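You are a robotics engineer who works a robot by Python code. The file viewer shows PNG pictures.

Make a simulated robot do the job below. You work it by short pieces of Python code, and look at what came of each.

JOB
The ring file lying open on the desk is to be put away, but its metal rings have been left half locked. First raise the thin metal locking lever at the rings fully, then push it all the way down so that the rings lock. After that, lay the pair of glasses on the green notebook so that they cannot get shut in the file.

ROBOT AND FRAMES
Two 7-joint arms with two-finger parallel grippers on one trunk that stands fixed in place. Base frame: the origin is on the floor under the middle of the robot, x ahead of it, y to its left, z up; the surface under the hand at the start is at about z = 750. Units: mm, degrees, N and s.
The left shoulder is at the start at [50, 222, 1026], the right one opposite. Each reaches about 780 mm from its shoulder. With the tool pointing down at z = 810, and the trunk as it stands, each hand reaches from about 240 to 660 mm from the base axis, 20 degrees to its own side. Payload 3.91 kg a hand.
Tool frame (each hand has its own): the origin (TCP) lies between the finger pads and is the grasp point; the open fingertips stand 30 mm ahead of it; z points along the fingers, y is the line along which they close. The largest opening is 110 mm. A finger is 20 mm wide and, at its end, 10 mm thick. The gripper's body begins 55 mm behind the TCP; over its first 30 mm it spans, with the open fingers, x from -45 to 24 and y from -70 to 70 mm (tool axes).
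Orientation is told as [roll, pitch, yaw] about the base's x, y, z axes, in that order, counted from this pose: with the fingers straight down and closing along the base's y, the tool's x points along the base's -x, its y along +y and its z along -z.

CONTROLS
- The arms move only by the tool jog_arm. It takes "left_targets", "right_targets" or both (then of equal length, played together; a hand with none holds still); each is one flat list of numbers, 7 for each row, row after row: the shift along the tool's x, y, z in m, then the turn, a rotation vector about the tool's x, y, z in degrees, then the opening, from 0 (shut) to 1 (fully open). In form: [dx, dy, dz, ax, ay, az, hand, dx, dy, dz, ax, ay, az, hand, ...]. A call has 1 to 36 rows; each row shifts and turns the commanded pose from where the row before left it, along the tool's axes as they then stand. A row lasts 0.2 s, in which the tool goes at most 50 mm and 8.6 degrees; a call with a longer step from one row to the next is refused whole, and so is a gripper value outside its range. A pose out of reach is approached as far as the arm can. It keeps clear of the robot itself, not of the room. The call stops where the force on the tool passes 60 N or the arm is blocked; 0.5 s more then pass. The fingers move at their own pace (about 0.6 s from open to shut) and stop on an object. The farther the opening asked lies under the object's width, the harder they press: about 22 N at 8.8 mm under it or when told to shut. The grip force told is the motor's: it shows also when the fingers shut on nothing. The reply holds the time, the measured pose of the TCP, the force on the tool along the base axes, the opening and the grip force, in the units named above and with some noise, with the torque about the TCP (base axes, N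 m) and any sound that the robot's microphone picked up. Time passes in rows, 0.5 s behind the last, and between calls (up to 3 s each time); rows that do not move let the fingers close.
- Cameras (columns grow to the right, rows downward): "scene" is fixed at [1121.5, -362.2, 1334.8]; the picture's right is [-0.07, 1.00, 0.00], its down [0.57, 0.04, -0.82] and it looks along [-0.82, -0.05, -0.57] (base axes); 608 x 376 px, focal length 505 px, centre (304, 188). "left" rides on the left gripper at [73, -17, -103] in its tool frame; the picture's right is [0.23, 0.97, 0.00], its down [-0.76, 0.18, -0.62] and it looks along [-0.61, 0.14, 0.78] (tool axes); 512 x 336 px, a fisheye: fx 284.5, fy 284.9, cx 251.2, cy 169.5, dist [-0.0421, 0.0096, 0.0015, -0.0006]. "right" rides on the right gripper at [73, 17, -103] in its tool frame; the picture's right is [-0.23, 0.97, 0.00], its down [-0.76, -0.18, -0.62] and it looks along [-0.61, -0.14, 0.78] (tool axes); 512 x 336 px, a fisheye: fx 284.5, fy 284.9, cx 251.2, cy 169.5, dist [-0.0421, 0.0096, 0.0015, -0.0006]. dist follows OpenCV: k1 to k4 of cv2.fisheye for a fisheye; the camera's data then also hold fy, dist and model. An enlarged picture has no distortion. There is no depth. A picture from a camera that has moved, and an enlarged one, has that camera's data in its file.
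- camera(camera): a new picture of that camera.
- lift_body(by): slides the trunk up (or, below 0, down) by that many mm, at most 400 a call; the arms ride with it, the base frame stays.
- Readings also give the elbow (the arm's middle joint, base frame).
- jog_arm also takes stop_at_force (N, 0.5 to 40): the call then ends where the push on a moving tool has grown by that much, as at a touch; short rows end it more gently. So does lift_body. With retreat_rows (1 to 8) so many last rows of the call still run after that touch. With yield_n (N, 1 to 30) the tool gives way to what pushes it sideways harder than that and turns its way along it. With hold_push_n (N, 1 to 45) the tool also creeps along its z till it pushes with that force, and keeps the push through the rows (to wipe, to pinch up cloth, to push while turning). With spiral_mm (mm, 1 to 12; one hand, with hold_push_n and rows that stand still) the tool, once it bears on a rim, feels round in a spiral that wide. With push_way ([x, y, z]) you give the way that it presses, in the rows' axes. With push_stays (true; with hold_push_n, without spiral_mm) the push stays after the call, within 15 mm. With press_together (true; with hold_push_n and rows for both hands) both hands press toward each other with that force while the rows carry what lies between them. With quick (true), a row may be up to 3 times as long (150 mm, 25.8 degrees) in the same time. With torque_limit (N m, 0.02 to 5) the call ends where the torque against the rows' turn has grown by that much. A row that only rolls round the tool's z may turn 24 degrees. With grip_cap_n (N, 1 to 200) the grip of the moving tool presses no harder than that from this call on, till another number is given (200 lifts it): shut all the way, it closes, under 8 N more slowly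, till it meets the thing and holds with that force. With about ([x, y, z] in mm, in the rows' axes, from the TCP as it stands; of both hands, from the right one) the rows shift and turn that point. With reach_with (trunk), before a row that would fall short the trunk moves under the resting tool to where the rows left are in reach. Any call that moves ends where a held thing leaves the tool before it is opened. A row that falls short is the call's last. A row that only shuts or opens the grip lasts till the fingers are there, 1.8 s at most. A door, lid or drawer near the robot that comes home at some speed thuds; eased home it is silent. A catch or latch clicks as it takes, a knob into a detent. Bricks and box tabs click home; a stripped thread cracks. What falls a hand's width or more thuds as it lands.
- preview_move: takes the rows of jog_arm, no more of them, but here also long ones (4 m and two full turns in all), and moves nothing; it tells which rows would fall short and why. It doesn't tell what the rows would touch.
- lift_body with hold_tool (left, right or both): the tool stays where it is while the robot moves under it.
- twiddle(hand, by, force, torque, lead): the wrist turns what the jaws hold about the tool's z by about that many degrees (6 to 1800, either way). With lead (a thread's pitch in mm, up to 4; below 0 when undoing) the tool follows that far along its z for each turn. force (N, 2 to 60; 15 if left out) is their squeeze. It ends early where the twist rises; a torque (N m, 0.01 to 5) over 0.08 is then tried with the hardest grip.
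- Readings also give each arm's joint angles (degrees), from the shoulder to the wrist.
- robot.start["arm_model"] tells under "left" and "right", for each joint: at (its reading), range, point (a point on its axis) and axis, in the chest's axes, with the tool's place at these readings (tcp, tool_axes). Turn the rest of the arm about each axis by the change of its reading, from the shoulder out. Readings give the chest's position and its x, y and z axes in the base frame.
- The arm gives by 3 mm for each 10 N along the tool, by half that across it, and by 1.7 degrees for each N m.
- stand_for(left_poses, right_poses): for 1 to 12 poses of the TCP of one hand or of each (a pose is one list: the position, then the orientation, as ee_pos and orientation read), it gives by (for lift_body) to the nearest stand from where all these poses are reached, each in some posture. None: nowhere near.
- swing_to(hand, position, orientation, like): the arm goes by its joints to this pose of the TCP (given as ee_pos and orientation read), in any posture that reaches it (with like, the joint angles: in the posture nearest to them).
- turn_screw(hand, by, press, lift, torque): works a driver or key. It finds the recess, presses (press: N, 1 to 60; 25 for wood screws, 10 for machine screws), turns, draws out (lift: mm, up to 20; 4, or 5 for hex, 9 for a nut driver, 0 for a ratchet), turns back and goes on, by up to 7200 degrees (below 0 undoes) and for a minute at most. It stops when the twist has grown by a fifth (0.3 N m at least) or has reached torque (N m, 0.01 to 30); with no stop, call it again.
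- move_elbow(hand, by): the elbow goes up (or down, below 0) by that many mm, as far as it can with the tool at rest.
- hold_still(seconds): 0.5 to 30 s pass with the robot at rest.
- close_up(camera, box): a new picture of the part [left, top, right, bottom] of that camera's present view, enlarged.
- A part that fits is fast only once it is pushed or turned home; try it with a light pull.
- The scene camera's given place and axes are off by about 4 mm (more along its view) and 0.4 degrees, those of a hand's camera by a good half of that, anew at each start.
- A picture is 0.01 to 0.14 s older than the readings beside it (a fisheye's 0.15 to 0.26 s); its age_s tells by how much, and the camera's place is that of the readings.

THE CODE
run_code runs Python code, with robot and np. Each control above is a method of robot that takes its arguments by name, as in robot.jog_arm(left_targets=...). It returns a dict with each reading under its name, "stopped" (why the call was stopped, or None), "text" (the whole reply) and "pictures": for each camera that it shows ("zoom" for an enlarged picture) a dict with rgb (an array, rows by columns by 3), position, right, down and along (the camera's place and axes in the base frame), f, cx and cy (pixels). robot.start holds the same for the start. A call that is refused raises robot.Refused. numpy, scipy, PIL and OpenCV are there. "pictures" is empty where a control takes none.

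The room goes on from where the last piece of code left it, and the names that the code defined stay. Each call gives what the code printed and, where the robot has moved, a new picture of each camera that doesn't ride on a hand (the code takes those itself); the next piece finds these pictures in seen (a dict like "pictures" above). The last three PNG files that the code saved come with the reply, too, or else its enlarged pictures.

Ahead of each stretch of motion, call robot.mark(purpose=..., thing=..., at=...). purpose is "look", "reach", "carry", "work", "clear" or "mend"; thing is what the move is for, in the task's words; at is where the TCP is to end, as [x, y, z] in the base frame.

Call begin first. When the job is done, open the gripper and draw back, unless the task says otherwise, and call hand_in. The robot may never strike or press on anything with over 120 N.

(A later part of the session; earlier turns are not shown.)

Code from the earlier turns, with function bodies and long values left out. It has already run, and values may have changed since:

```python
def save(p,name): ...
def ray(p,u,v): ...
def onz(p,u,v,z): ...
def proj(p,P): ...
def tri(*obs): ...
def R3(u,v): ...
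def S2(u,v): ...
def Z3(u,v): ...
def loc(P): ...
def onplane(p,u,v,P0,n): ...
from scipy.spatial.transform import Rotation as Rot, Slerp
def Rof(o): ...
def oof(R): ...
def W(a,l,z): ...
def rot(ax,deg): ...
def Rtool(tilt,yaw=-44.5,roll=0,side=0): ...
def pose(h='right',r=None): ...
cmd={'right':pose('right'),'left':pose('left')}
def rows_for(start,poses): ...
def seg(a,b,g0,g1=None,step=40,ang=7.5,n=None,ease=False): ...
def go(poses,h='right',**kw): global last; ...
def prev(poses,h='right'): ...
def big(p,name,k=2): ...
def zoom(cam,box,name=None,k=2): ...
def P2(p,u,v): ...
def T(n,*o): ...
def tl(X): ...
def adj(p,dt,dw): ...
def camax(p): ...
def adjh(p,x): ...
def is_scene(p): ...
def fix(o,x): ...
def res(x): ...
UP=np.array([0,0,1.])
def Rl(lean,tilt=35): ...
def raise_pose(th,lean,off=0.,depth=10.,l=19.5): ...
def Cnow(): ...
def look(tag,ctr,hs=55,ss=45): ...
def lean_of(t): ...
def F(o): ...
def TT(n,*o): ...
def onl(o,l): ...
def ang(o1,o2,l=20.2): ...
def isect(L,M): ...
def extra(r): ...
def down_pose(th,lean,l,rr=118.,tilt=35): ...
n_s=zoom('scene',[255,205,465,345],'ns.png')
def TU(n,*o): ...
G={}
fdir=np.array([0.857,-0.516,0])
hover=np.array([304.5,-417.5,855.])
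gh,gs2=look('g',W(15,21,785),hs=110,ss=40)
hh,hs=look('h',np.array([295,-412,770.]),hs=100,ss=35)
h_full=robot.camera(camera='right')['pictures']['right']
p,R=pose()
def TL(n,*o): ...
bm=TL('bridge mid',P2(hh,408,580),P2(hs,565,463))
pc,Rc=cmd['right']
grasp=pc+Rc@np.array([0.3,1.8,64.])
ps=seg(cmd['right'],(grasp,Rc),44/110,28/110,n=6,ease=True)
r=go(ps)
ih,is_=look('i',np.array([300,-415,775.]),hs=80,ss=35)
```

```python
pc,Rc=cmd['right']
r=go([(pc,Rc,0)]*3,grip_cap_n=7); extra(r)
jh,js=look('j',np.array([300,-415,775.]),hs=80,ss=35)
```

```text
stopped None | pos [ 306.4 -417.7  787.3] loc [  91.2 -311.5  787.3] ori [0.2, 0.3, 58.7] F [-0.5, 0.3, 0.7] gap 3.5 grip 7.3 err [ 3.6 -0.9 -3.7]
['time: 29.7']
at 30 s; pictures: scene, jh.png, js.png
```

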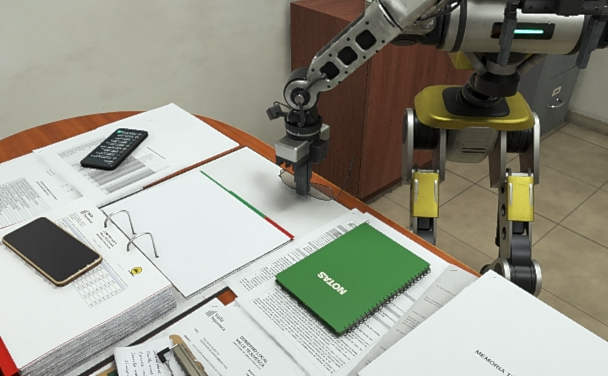

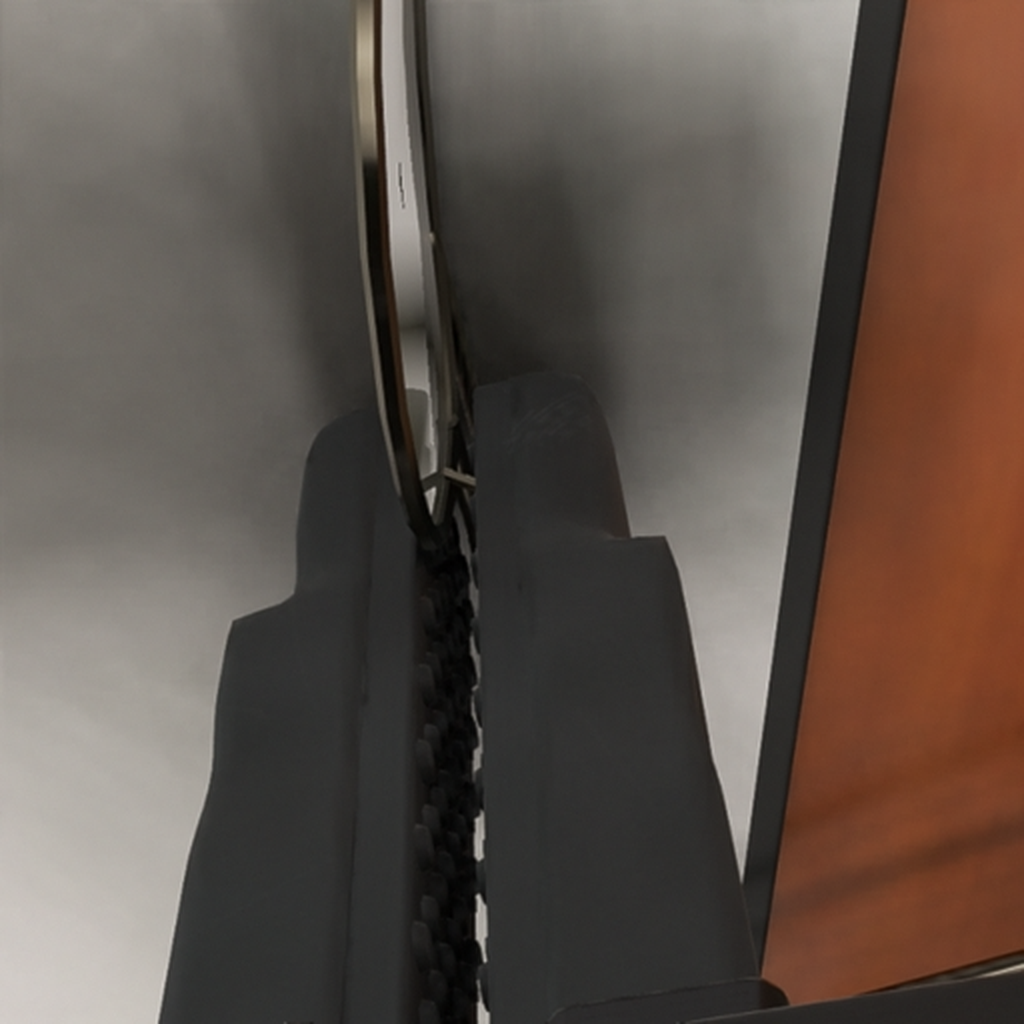

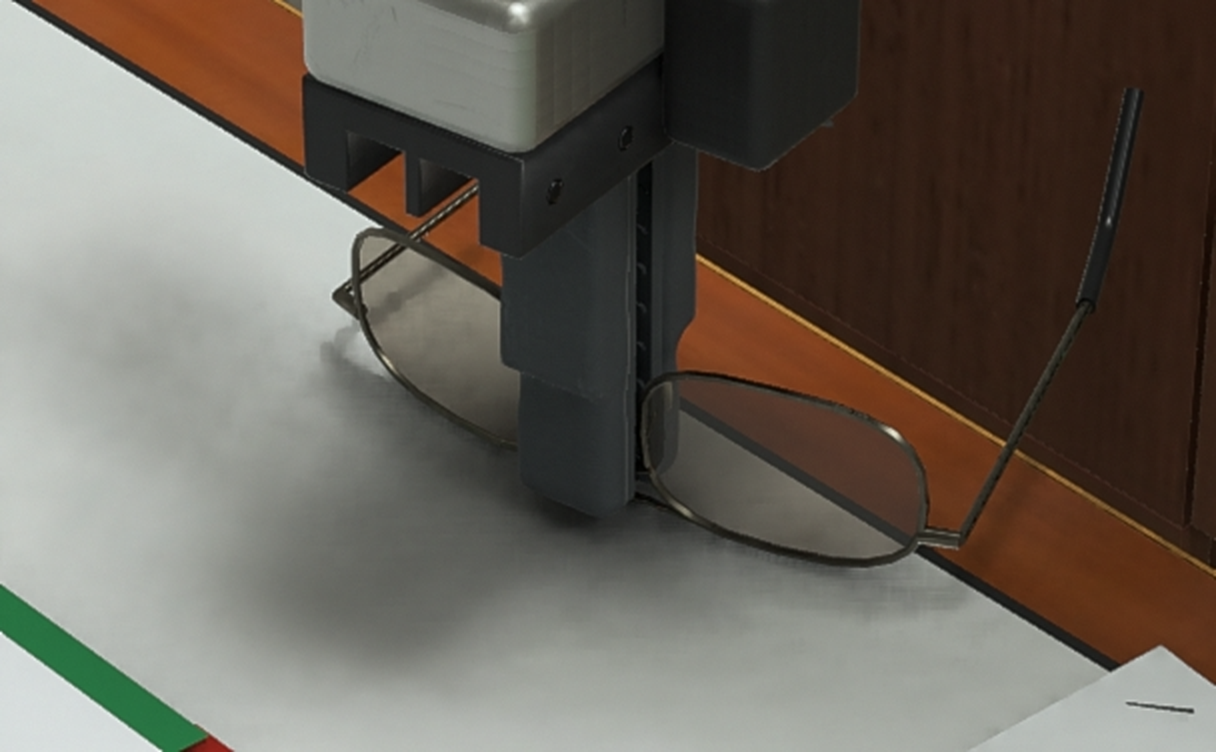

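```python
pg,Rgm=pose()
jf=robot.camera(camera='right')['pictures']['right']; big(jf,'jf.png')
jz=zoom('right',[380,130,512,262],'jz.png')
def tg(X): return Rgm.T@(X-pg)
for n,o0,o1 in [('hingeB',(949,562),(963,543)),('sleeveB',(1097,397),(1086,304)),('bendB',(1131,335),(1110,222)),('tipB',(1171,213),(1134,90))]:
    X0=G['fixed',n]
    a=onplane(*F(P2(is_,*o0)),X0,Rgm[:,0]); b=onplane(*F(P2(js,*o1)),X0,Rgm[:,0]); print(n,tg(X0),tg(a),tg(b))
```

```text
hingeB [-71.5   9.4  20.4] [-71.5   6.1  16.6] [-71.5  10.6  15.1]
sleeveB [-59.4  82.   30.2] [-59.4  77.7  26.1] [-59.4  71.    1.5]
bendB [-51.8 105.7  32.5] [-51.8 103.3  29.1] [-51.8  91.8  -2.7]
tipB [-44.8 129.1  17.1] [-44.8 128.6  17.1] [-44.8 110.1 -20. ]
at 30 s; pictures: jf.png, jz.png
```

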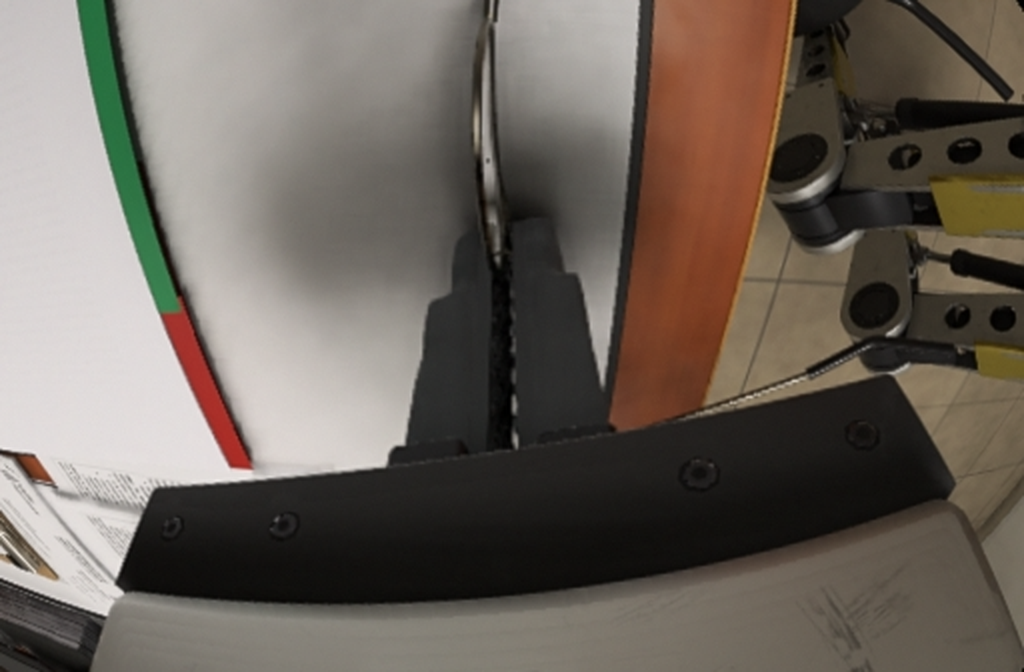

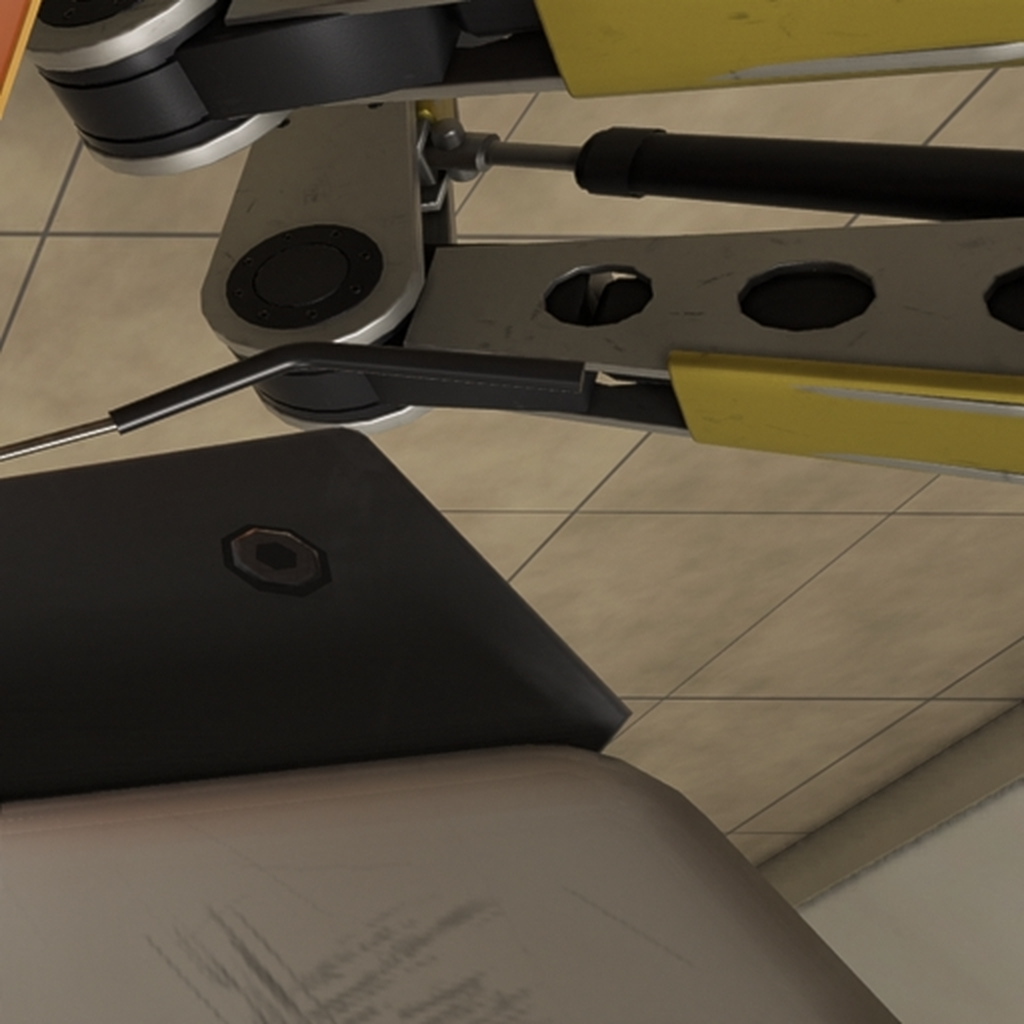

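```python
p,R=pose()
sB=TL('sleeveB',P2(jz,115,423),P2(js,1086,304))
bB=TL('bendB',P2(jz,297,357),P2(js,1110,222))
tB=TL('tipB',P2(jz,586,378),P2(js,1134,90))
NB=[onz(*F(P2(n_s,u,v)),769) for u,v in [(148,381),(635,91),(991,321),(497,685)]]
print(NB,[np.linalg.norm(NB[i]-NB[i-1]) for i in range(4)]); nc=np.mean(NB,0); nl=(NB[0]-NB[1]+NB[3]-NB[2]); nl/=np.linalg.norm(nl); nsh=np.array([-nl[1],nl[0],0]); print(nc,np.degrees(np.arctan2(nl[1],nl[0])))
```

```text
sleeveB [ 260.3 -329.7  774.6] tool [-51.3  85.1  12.7] [0.4, 0.4]
bendB [ 235.8 -325.6  776.8] tool [-42.1 108.1  10.7] [1.2, 1.2]
tipB [ 215.  -321.4  794.5] tool [-34.8 128.2  -7. ] [0.5, 0.5]
[array([ 545.9, -446.2,  769. ]), array([ 398.3, -299.9,  769. ]), array([ 501.8, -196. ,  769. ]), array([ 649.4, -342.8,  769. ])] [np.float64(146.27467480494485), np.float64(207.87952846117017), np.float64(146.572087444568), np.float64(208.13550493726783)]
[ 523.9 -321.2  769. ] -44.797956886298614
at 30 s; pictures: none, as the robot has not moved
```

```python
pc,Rc=cmd['right']; off=pc-pg   # commanded minus measured
Rp=Rof([0,0,40.8]); 
Rp=Rp@rot([1,0,0],8); print('y axis z comp',Rp[2,1])
foot=np.array([0,0,29.])
B_=nc+nl*62-2*nsh; B_[2]=770.5
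place=B_-Rp@foot
above=place+UP*16
a0=pc+UP*8; c1=pc+UP*95; c2=above+off+UP*75; a3=above+off
ps=[(a0,Rc,0)]; n=16; w=Rot.from_matrix(Rc.T@Rp).as_rotvec()
for i in range(1,n+1):
    t=i/n; s=0.5*t+0.5*(3*t*t-2*t**3); u=3*s*s-2*s**3
    P=(1-s)**3*a0+3*(1-s)**2*s*c1+3*(1-s)*s*s*c2+s**3*a3
    ps.append((P,Rc@Rot.from_rotvec(w*u).as_matrix(),0))
rw=np.array(rows_for(cmd['right'],ps)).reshape(-1,7); print(np.linalg.norm(rw[:,:3],axis=1)*1000, place)
pr=prev(ps+[(place+off,Rp,0)])
if pr['text'].startswith('every row') and Rp[2,1]<0:
    robot.mark(purpose='carry',thing='pair of glasses',at=[float(x) for x in place])
    r=go(ps); extra(r); print(r['right_elbow'],r['left_force'],r['chest position'])
    ks=zoom('scene',[255,190,465,345],'ks.png')
    kf=robot.camera(camera='right')['pictures']['right']; big(kf,'kf.png')
    kl=zoom('left',[10,30,150,170],'kl.png')
```

```text
y axis z comp -0.1391731009600654
[ 8.   9.4 11.7 14.5 18.1 22.2 26.1 29.1 30.6 30.5 28.6 25.3 21.1 16.7
 12.9 10.1  8. ] [ 563.8 -363.3  799.2]
every row is in reach
stopped None | pos [ 561.8 -362.9  812.1] loc [ 309.3 -167.7  812.1] ori [-7.9, 0.6, 40.9] F [-0.6, 0.4, -0.2] gap 3.5 grip 7.6 err [ 1.6 -0.5 -6.8]
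['time: 33.5']
[333.9, -182.5, 1109.6] [-0.6, 0.2, -0.3] [-0.6, 0.0, 1026.2]
at 33 s; pictures: scene, ks.png, kf.png, kl.png
```

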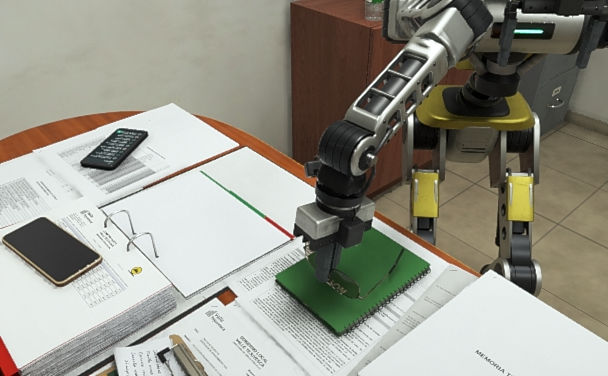

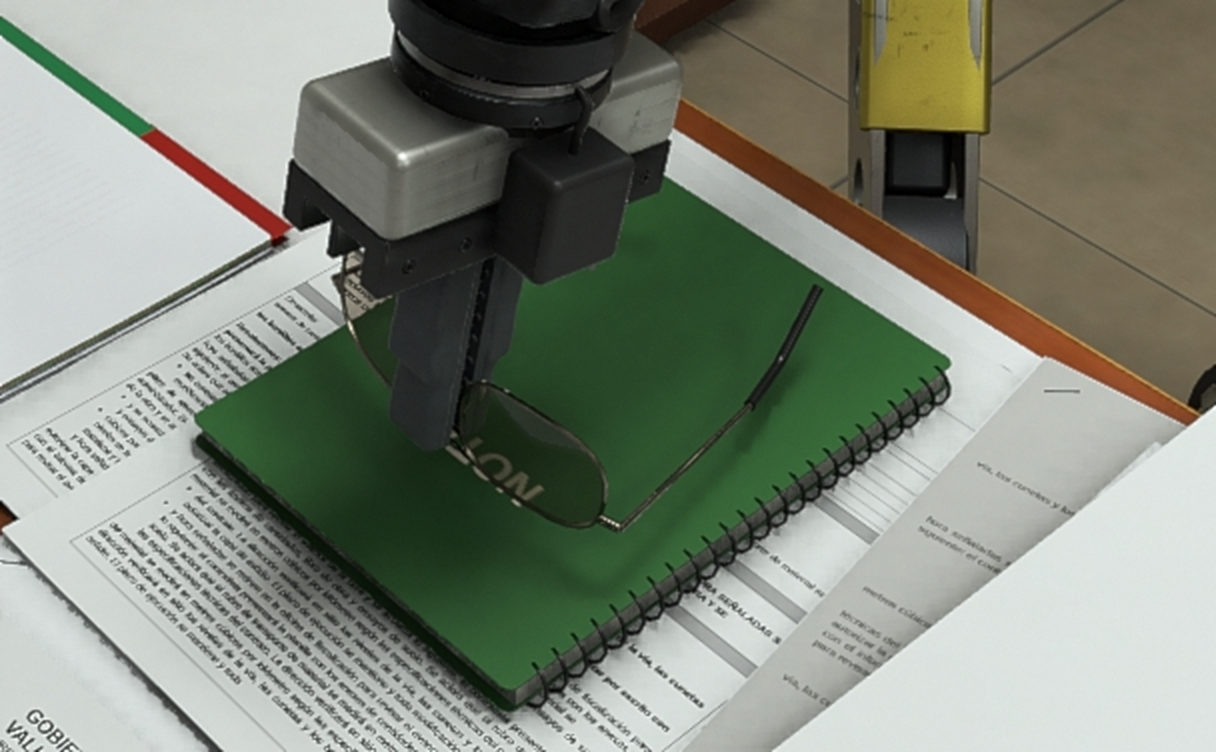

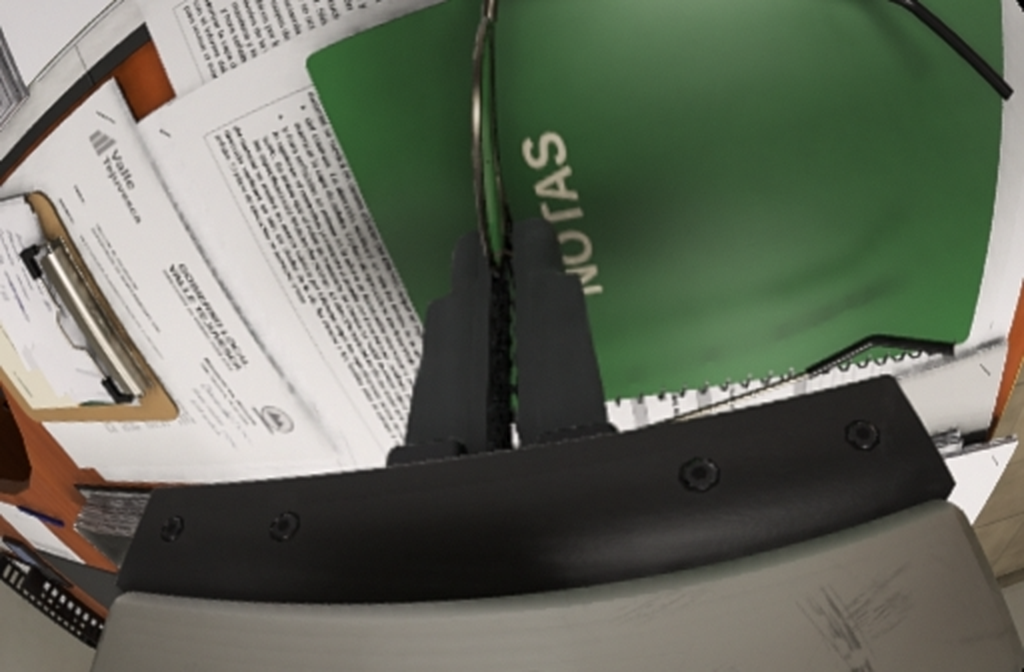

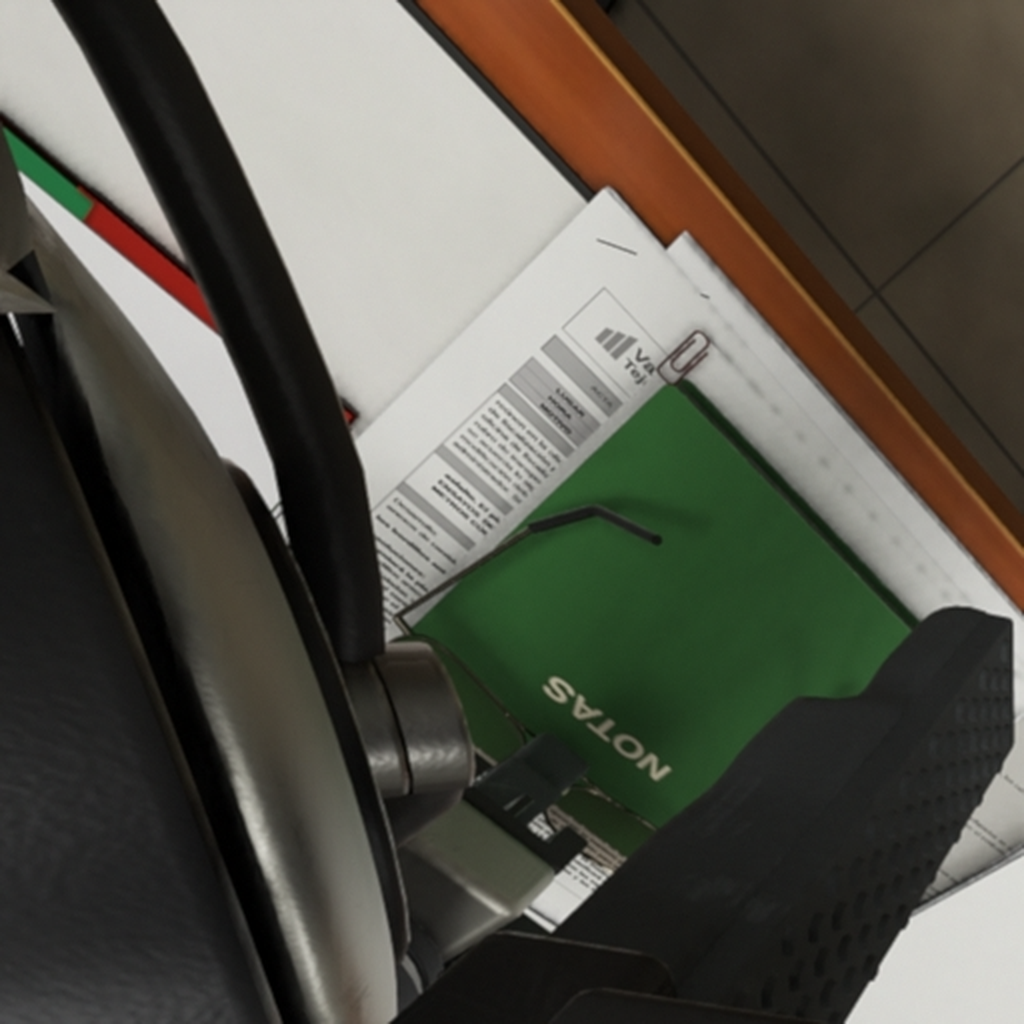

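```python
p,R=pose()
def nb(X): return np.array([(X-nc)@nl,(X-nc)@nsh,X[2]])
def TN(n,*o):
    X,e=tri(*[F(k) for k in o]); print(n,'nb',nb(X),'tool',R.T@(X-p),e); return X
TN('n1',P2(kf,305,58),P2(ks,192,417))
TN('n3',P2(kf,968,344),P2(ks,953,361))
TN('N',P2(kf,602,292),P2(ks,544,490))
TN('sleeveB',P2(kf,808,373),P2(ks,751,404))
TN('bendB',P2(kf,873,341),P2(ks,781,360))
TN('tipB',P2(kf,952,349),P2(ks,818,287))
print('foot',nb(p+R@foot))
for n,(u,v),z in [('n2',(672,382),769),('S',(560,690),769),('hingeA',(397,615),795),('bendA',(597,511),786),('sleeveA',(530,528),787)]: print(n,nb(onz(*P2(kl,u,v),z)))
print('S scene',nb(onz(*F(P2(n_s,402,374)),769)))
print('hingeB',nb(onz(*F(P2(ks,621,526)),793)))
```

```text
n1 nb [104.2 -70.5 770.4] tool [ 63.4 -46.5  49.2] [1.5, 1.5]
n3 nb [-99.3  74.  769.9] tool [-65.4 165.1  19. ] [2.9, 2.9]
N nb [ 42.5  24.8 770.3] tool [-26.9  21.4  39. ] [1.1, 1.1]
sleeveB nb [-19.1  53.8 788.6] tool [-51.1  81.8  11.8] [1.4, 1.4]
bendB nb [-42.2  46.4 787.4] tool [-42.  104.3  10. ] [1.8, 1.8]
tipB nb [-64.6  41.3 802.1] tool [-35.  124.   -7.5] [1.8, 1.8]
foot [ 60.2  -3.4 783.4]
n2 [-105.7  -67.4  769. ]
S [ 44.8 -19.6 769. ]
hingeA [ 41.3 -69.4 795. ]
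bendA [-53.9 -52.7 786. ]
sleeveA [-27.6 -62.2 787. ]
S scene [ 45.5 -26.5 769. ]
hingeB [ 50.9  64.9 793. ]
at 33 s; pictures: none, as the robot has not moved
```

```python
pc,Rc=cmd['right']
ds=[3.5,6.5,9,10.5,11.7,12.7,13.5]
ps=[(pc-UP*d+nsh*4*min(1,d/9),Rc,0) for d in ds]
robot.mark(purpose='carry',thing='pair of glasses',at=[float(x) for x in p-UP*13.5+nsh*4])
r=go(ps,stop_at_force=3); extra(r)
ls=zoom('scene',[295,235,415,315],'ls.png')
lf=robot.camera(camera='right')['pictures']['right']; big(lf,'lf.png')
```

```text
stopped None | pos [ 566.1 -361.1  802. ] loc [ 313.5 -165.9  802. ] ori [-8.2, 0.5, 40.4] F [0.7, 0.1, 2.8] gap 3.5 grip 7.3 err [ 3.1 -1.5 -3.4]
['time: 35.3']
at 35 s; pictures: scene, ls.png, lf.png
```

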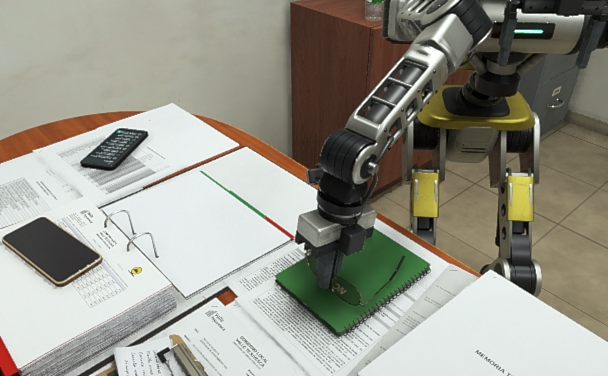

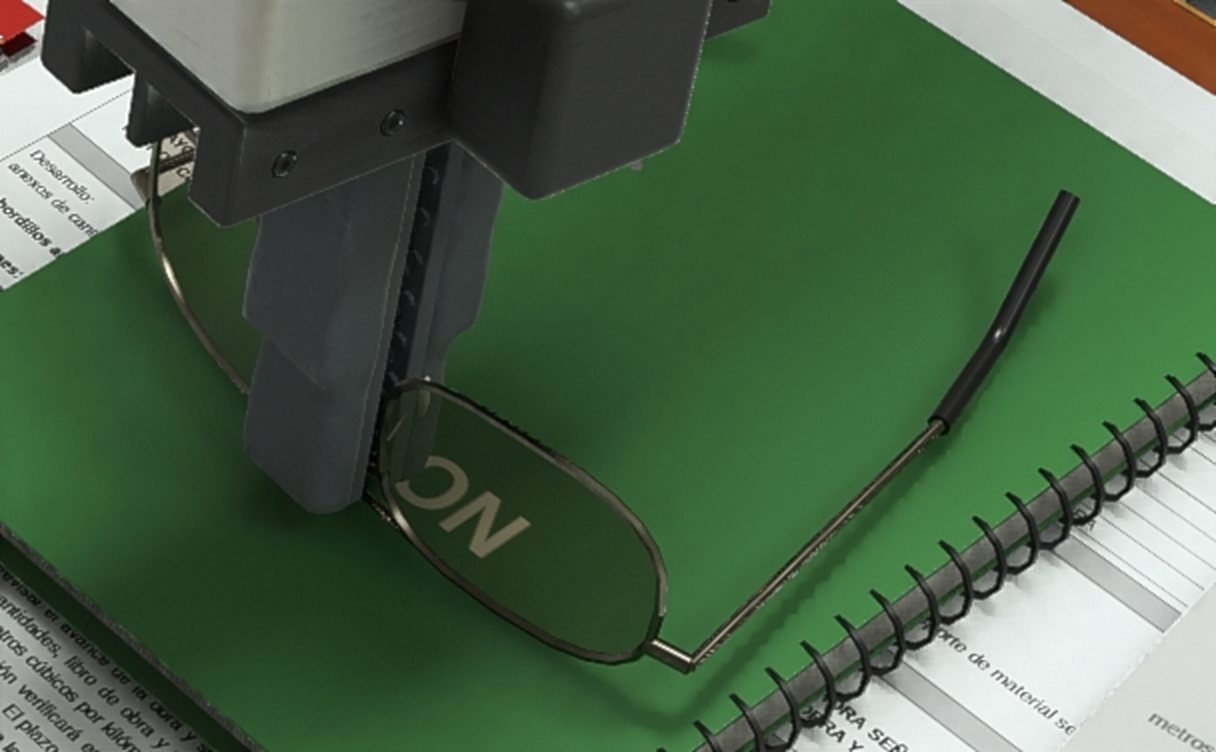

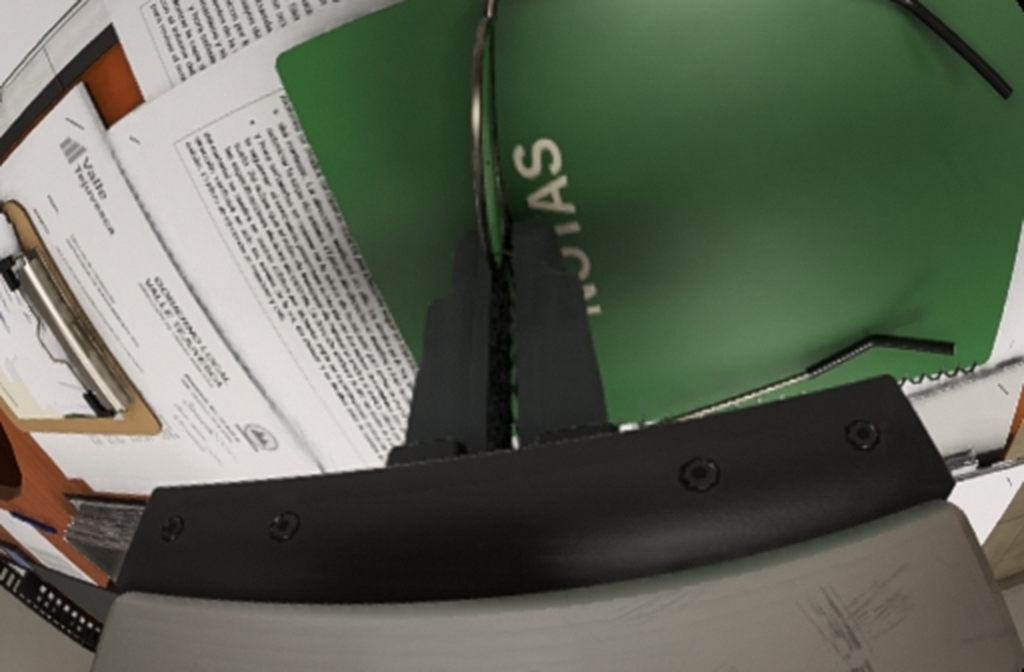

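```python
pc,Rc=cmd['right']; p,R=pose()
d=UP-0.07*nl
ps=[(pc+UP*0.6,Rc,16/110),(pc+UP*1.8,Rc,28/110),(pc+UP*3,Rc,30/110),(pc+UP*3.5,Rc,30/110),(pc+UP*4,Rc,30/110)]
end=d*150-nl*25
robot.mark(purpose='clear',thing='pair of glasses',at=[float(x) for x in p+end])
r=go(ps); extra(r)
if r['right_finger_gap']>24:
    ps=[(pc+d*14,Rc,32/110),(pc+d*34,Rc,36/110),(pc+d*62,Rc,45/110),(pc+d*95-nl*6,Rc,.6),(pc+d*124-nl*15,Rc,.8),(pc+d*142-nl*22,Rc,1),(pc+end,Rc,1)]
    r=go(ps,grip_cap_n=200); extra(r); print(r['right_elbow'],r['left_force'])
ms=zoom('scene',[255,195,465,345],'ms.png')
ml=zoom('left',[10,30,150,170],'ml.png')
mr=zoom('scene',[85,190,175,265],'mr.png')
```

```text
stopped None | pos [ 565.5 -361.   803.5] loc [ 313.2 -166.4  803.5] ori [-8.2, 0.6, 40.4] F [0.7, -0.6, -0.1] gap 28.6 grip 0.1 err [ 2.5 -1.4 -5.9]
['time: 36.6']
stopped None | pos [ 540.9 -334.5  951.1] loc [ 314.9 -202.5  951.1] ori [-8.4, 0.4, 40.5] F [-0.3, -1.2, 0.3] gap 109.9 grip 0.0 err [ 3.1  0.  -4.3]
['time: 38.4']
[288.5, -150.4, 1191.6] [0.0, 0.0, 0.2]
at 38 s; pictures: scene, ms.png, ml.png, mr.png
```

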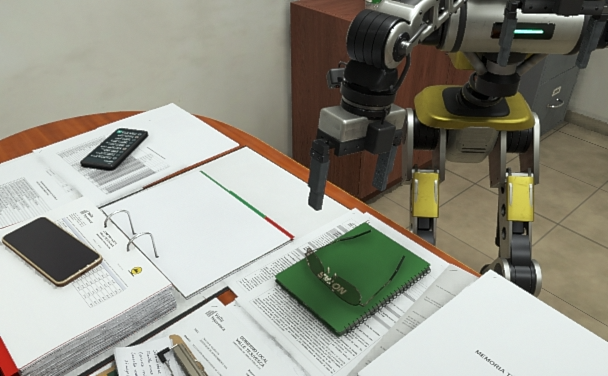

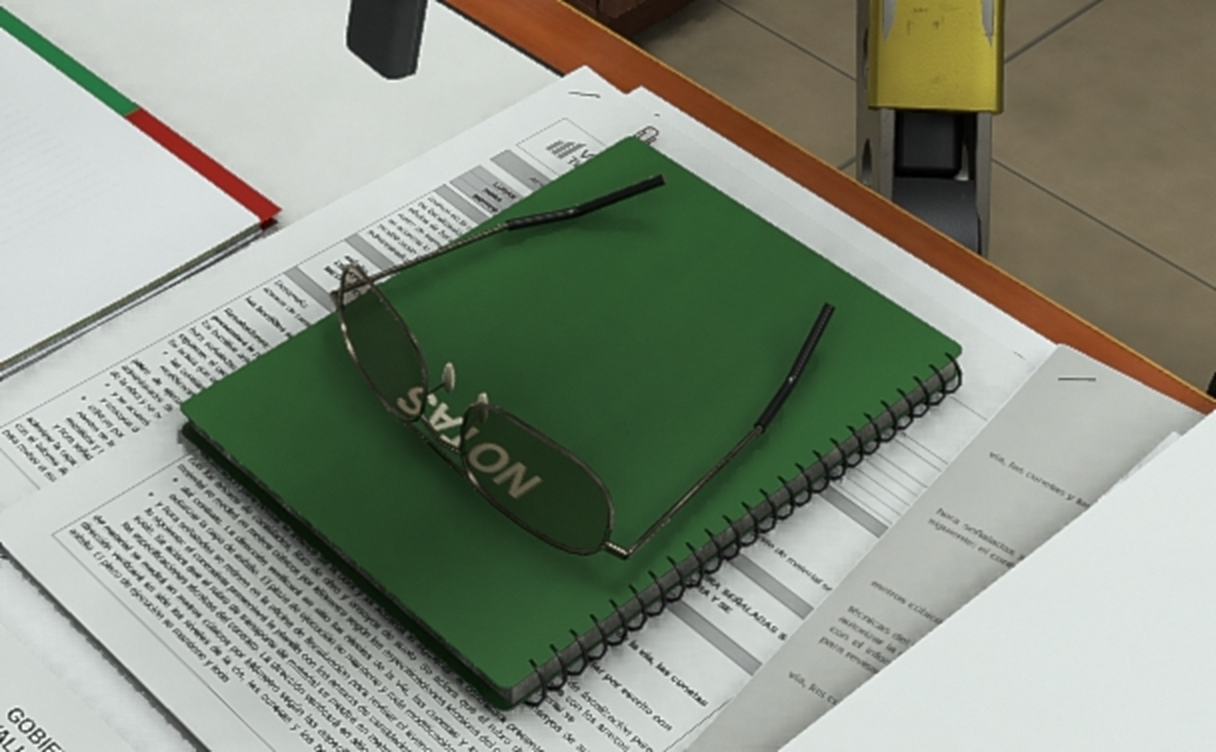

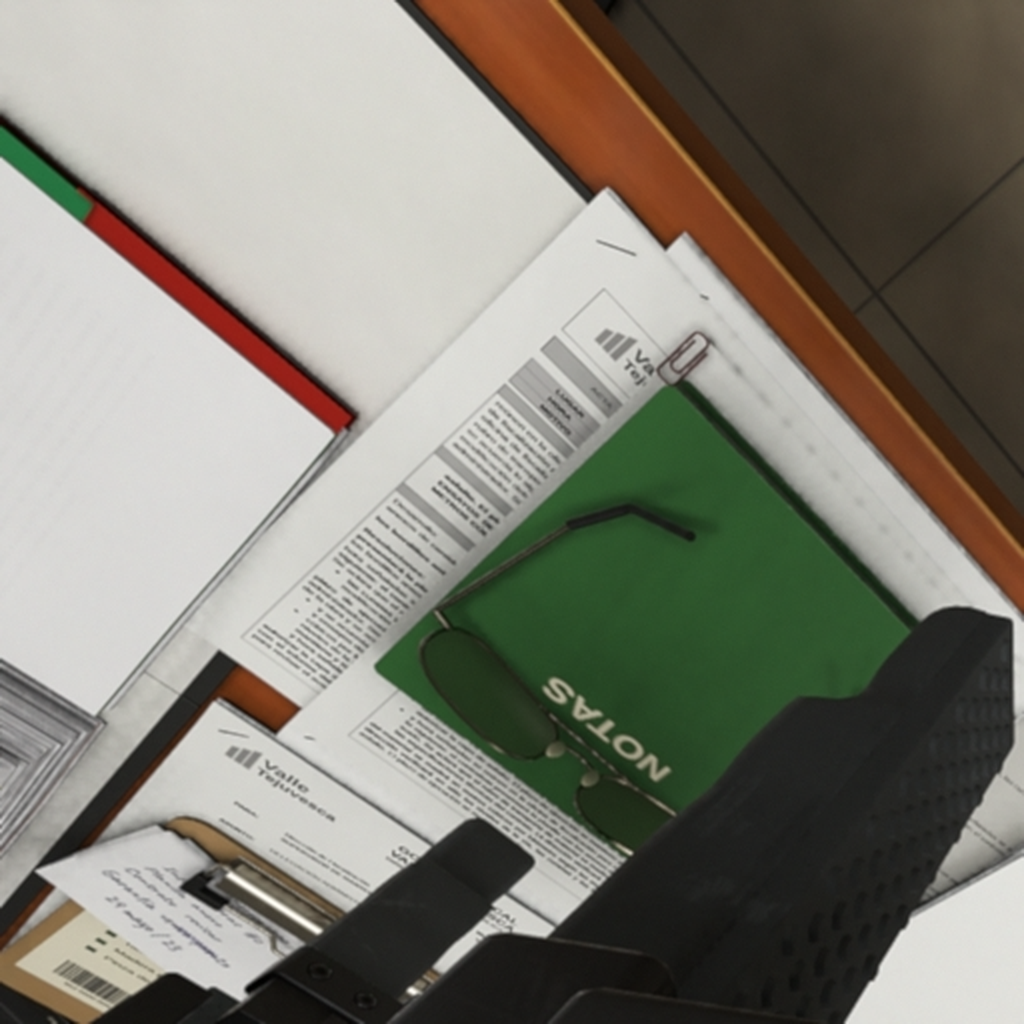

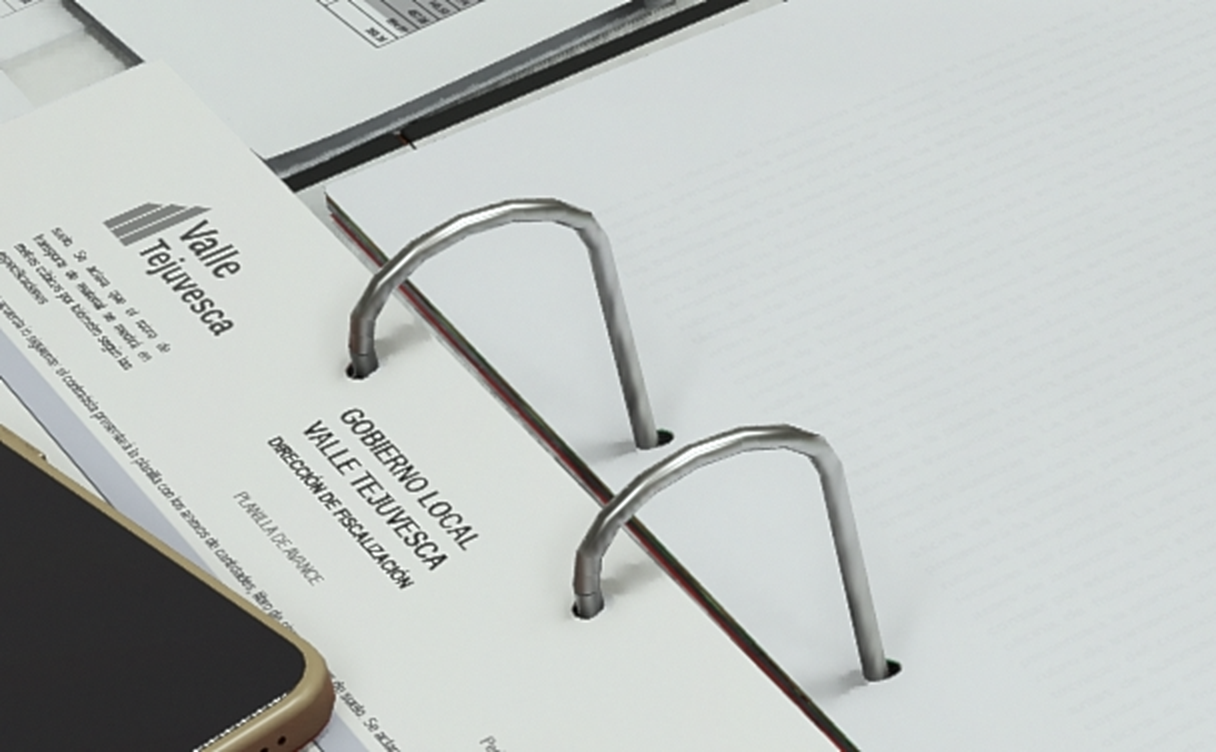

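Request:
hand_in()

```text
Handed in.
```

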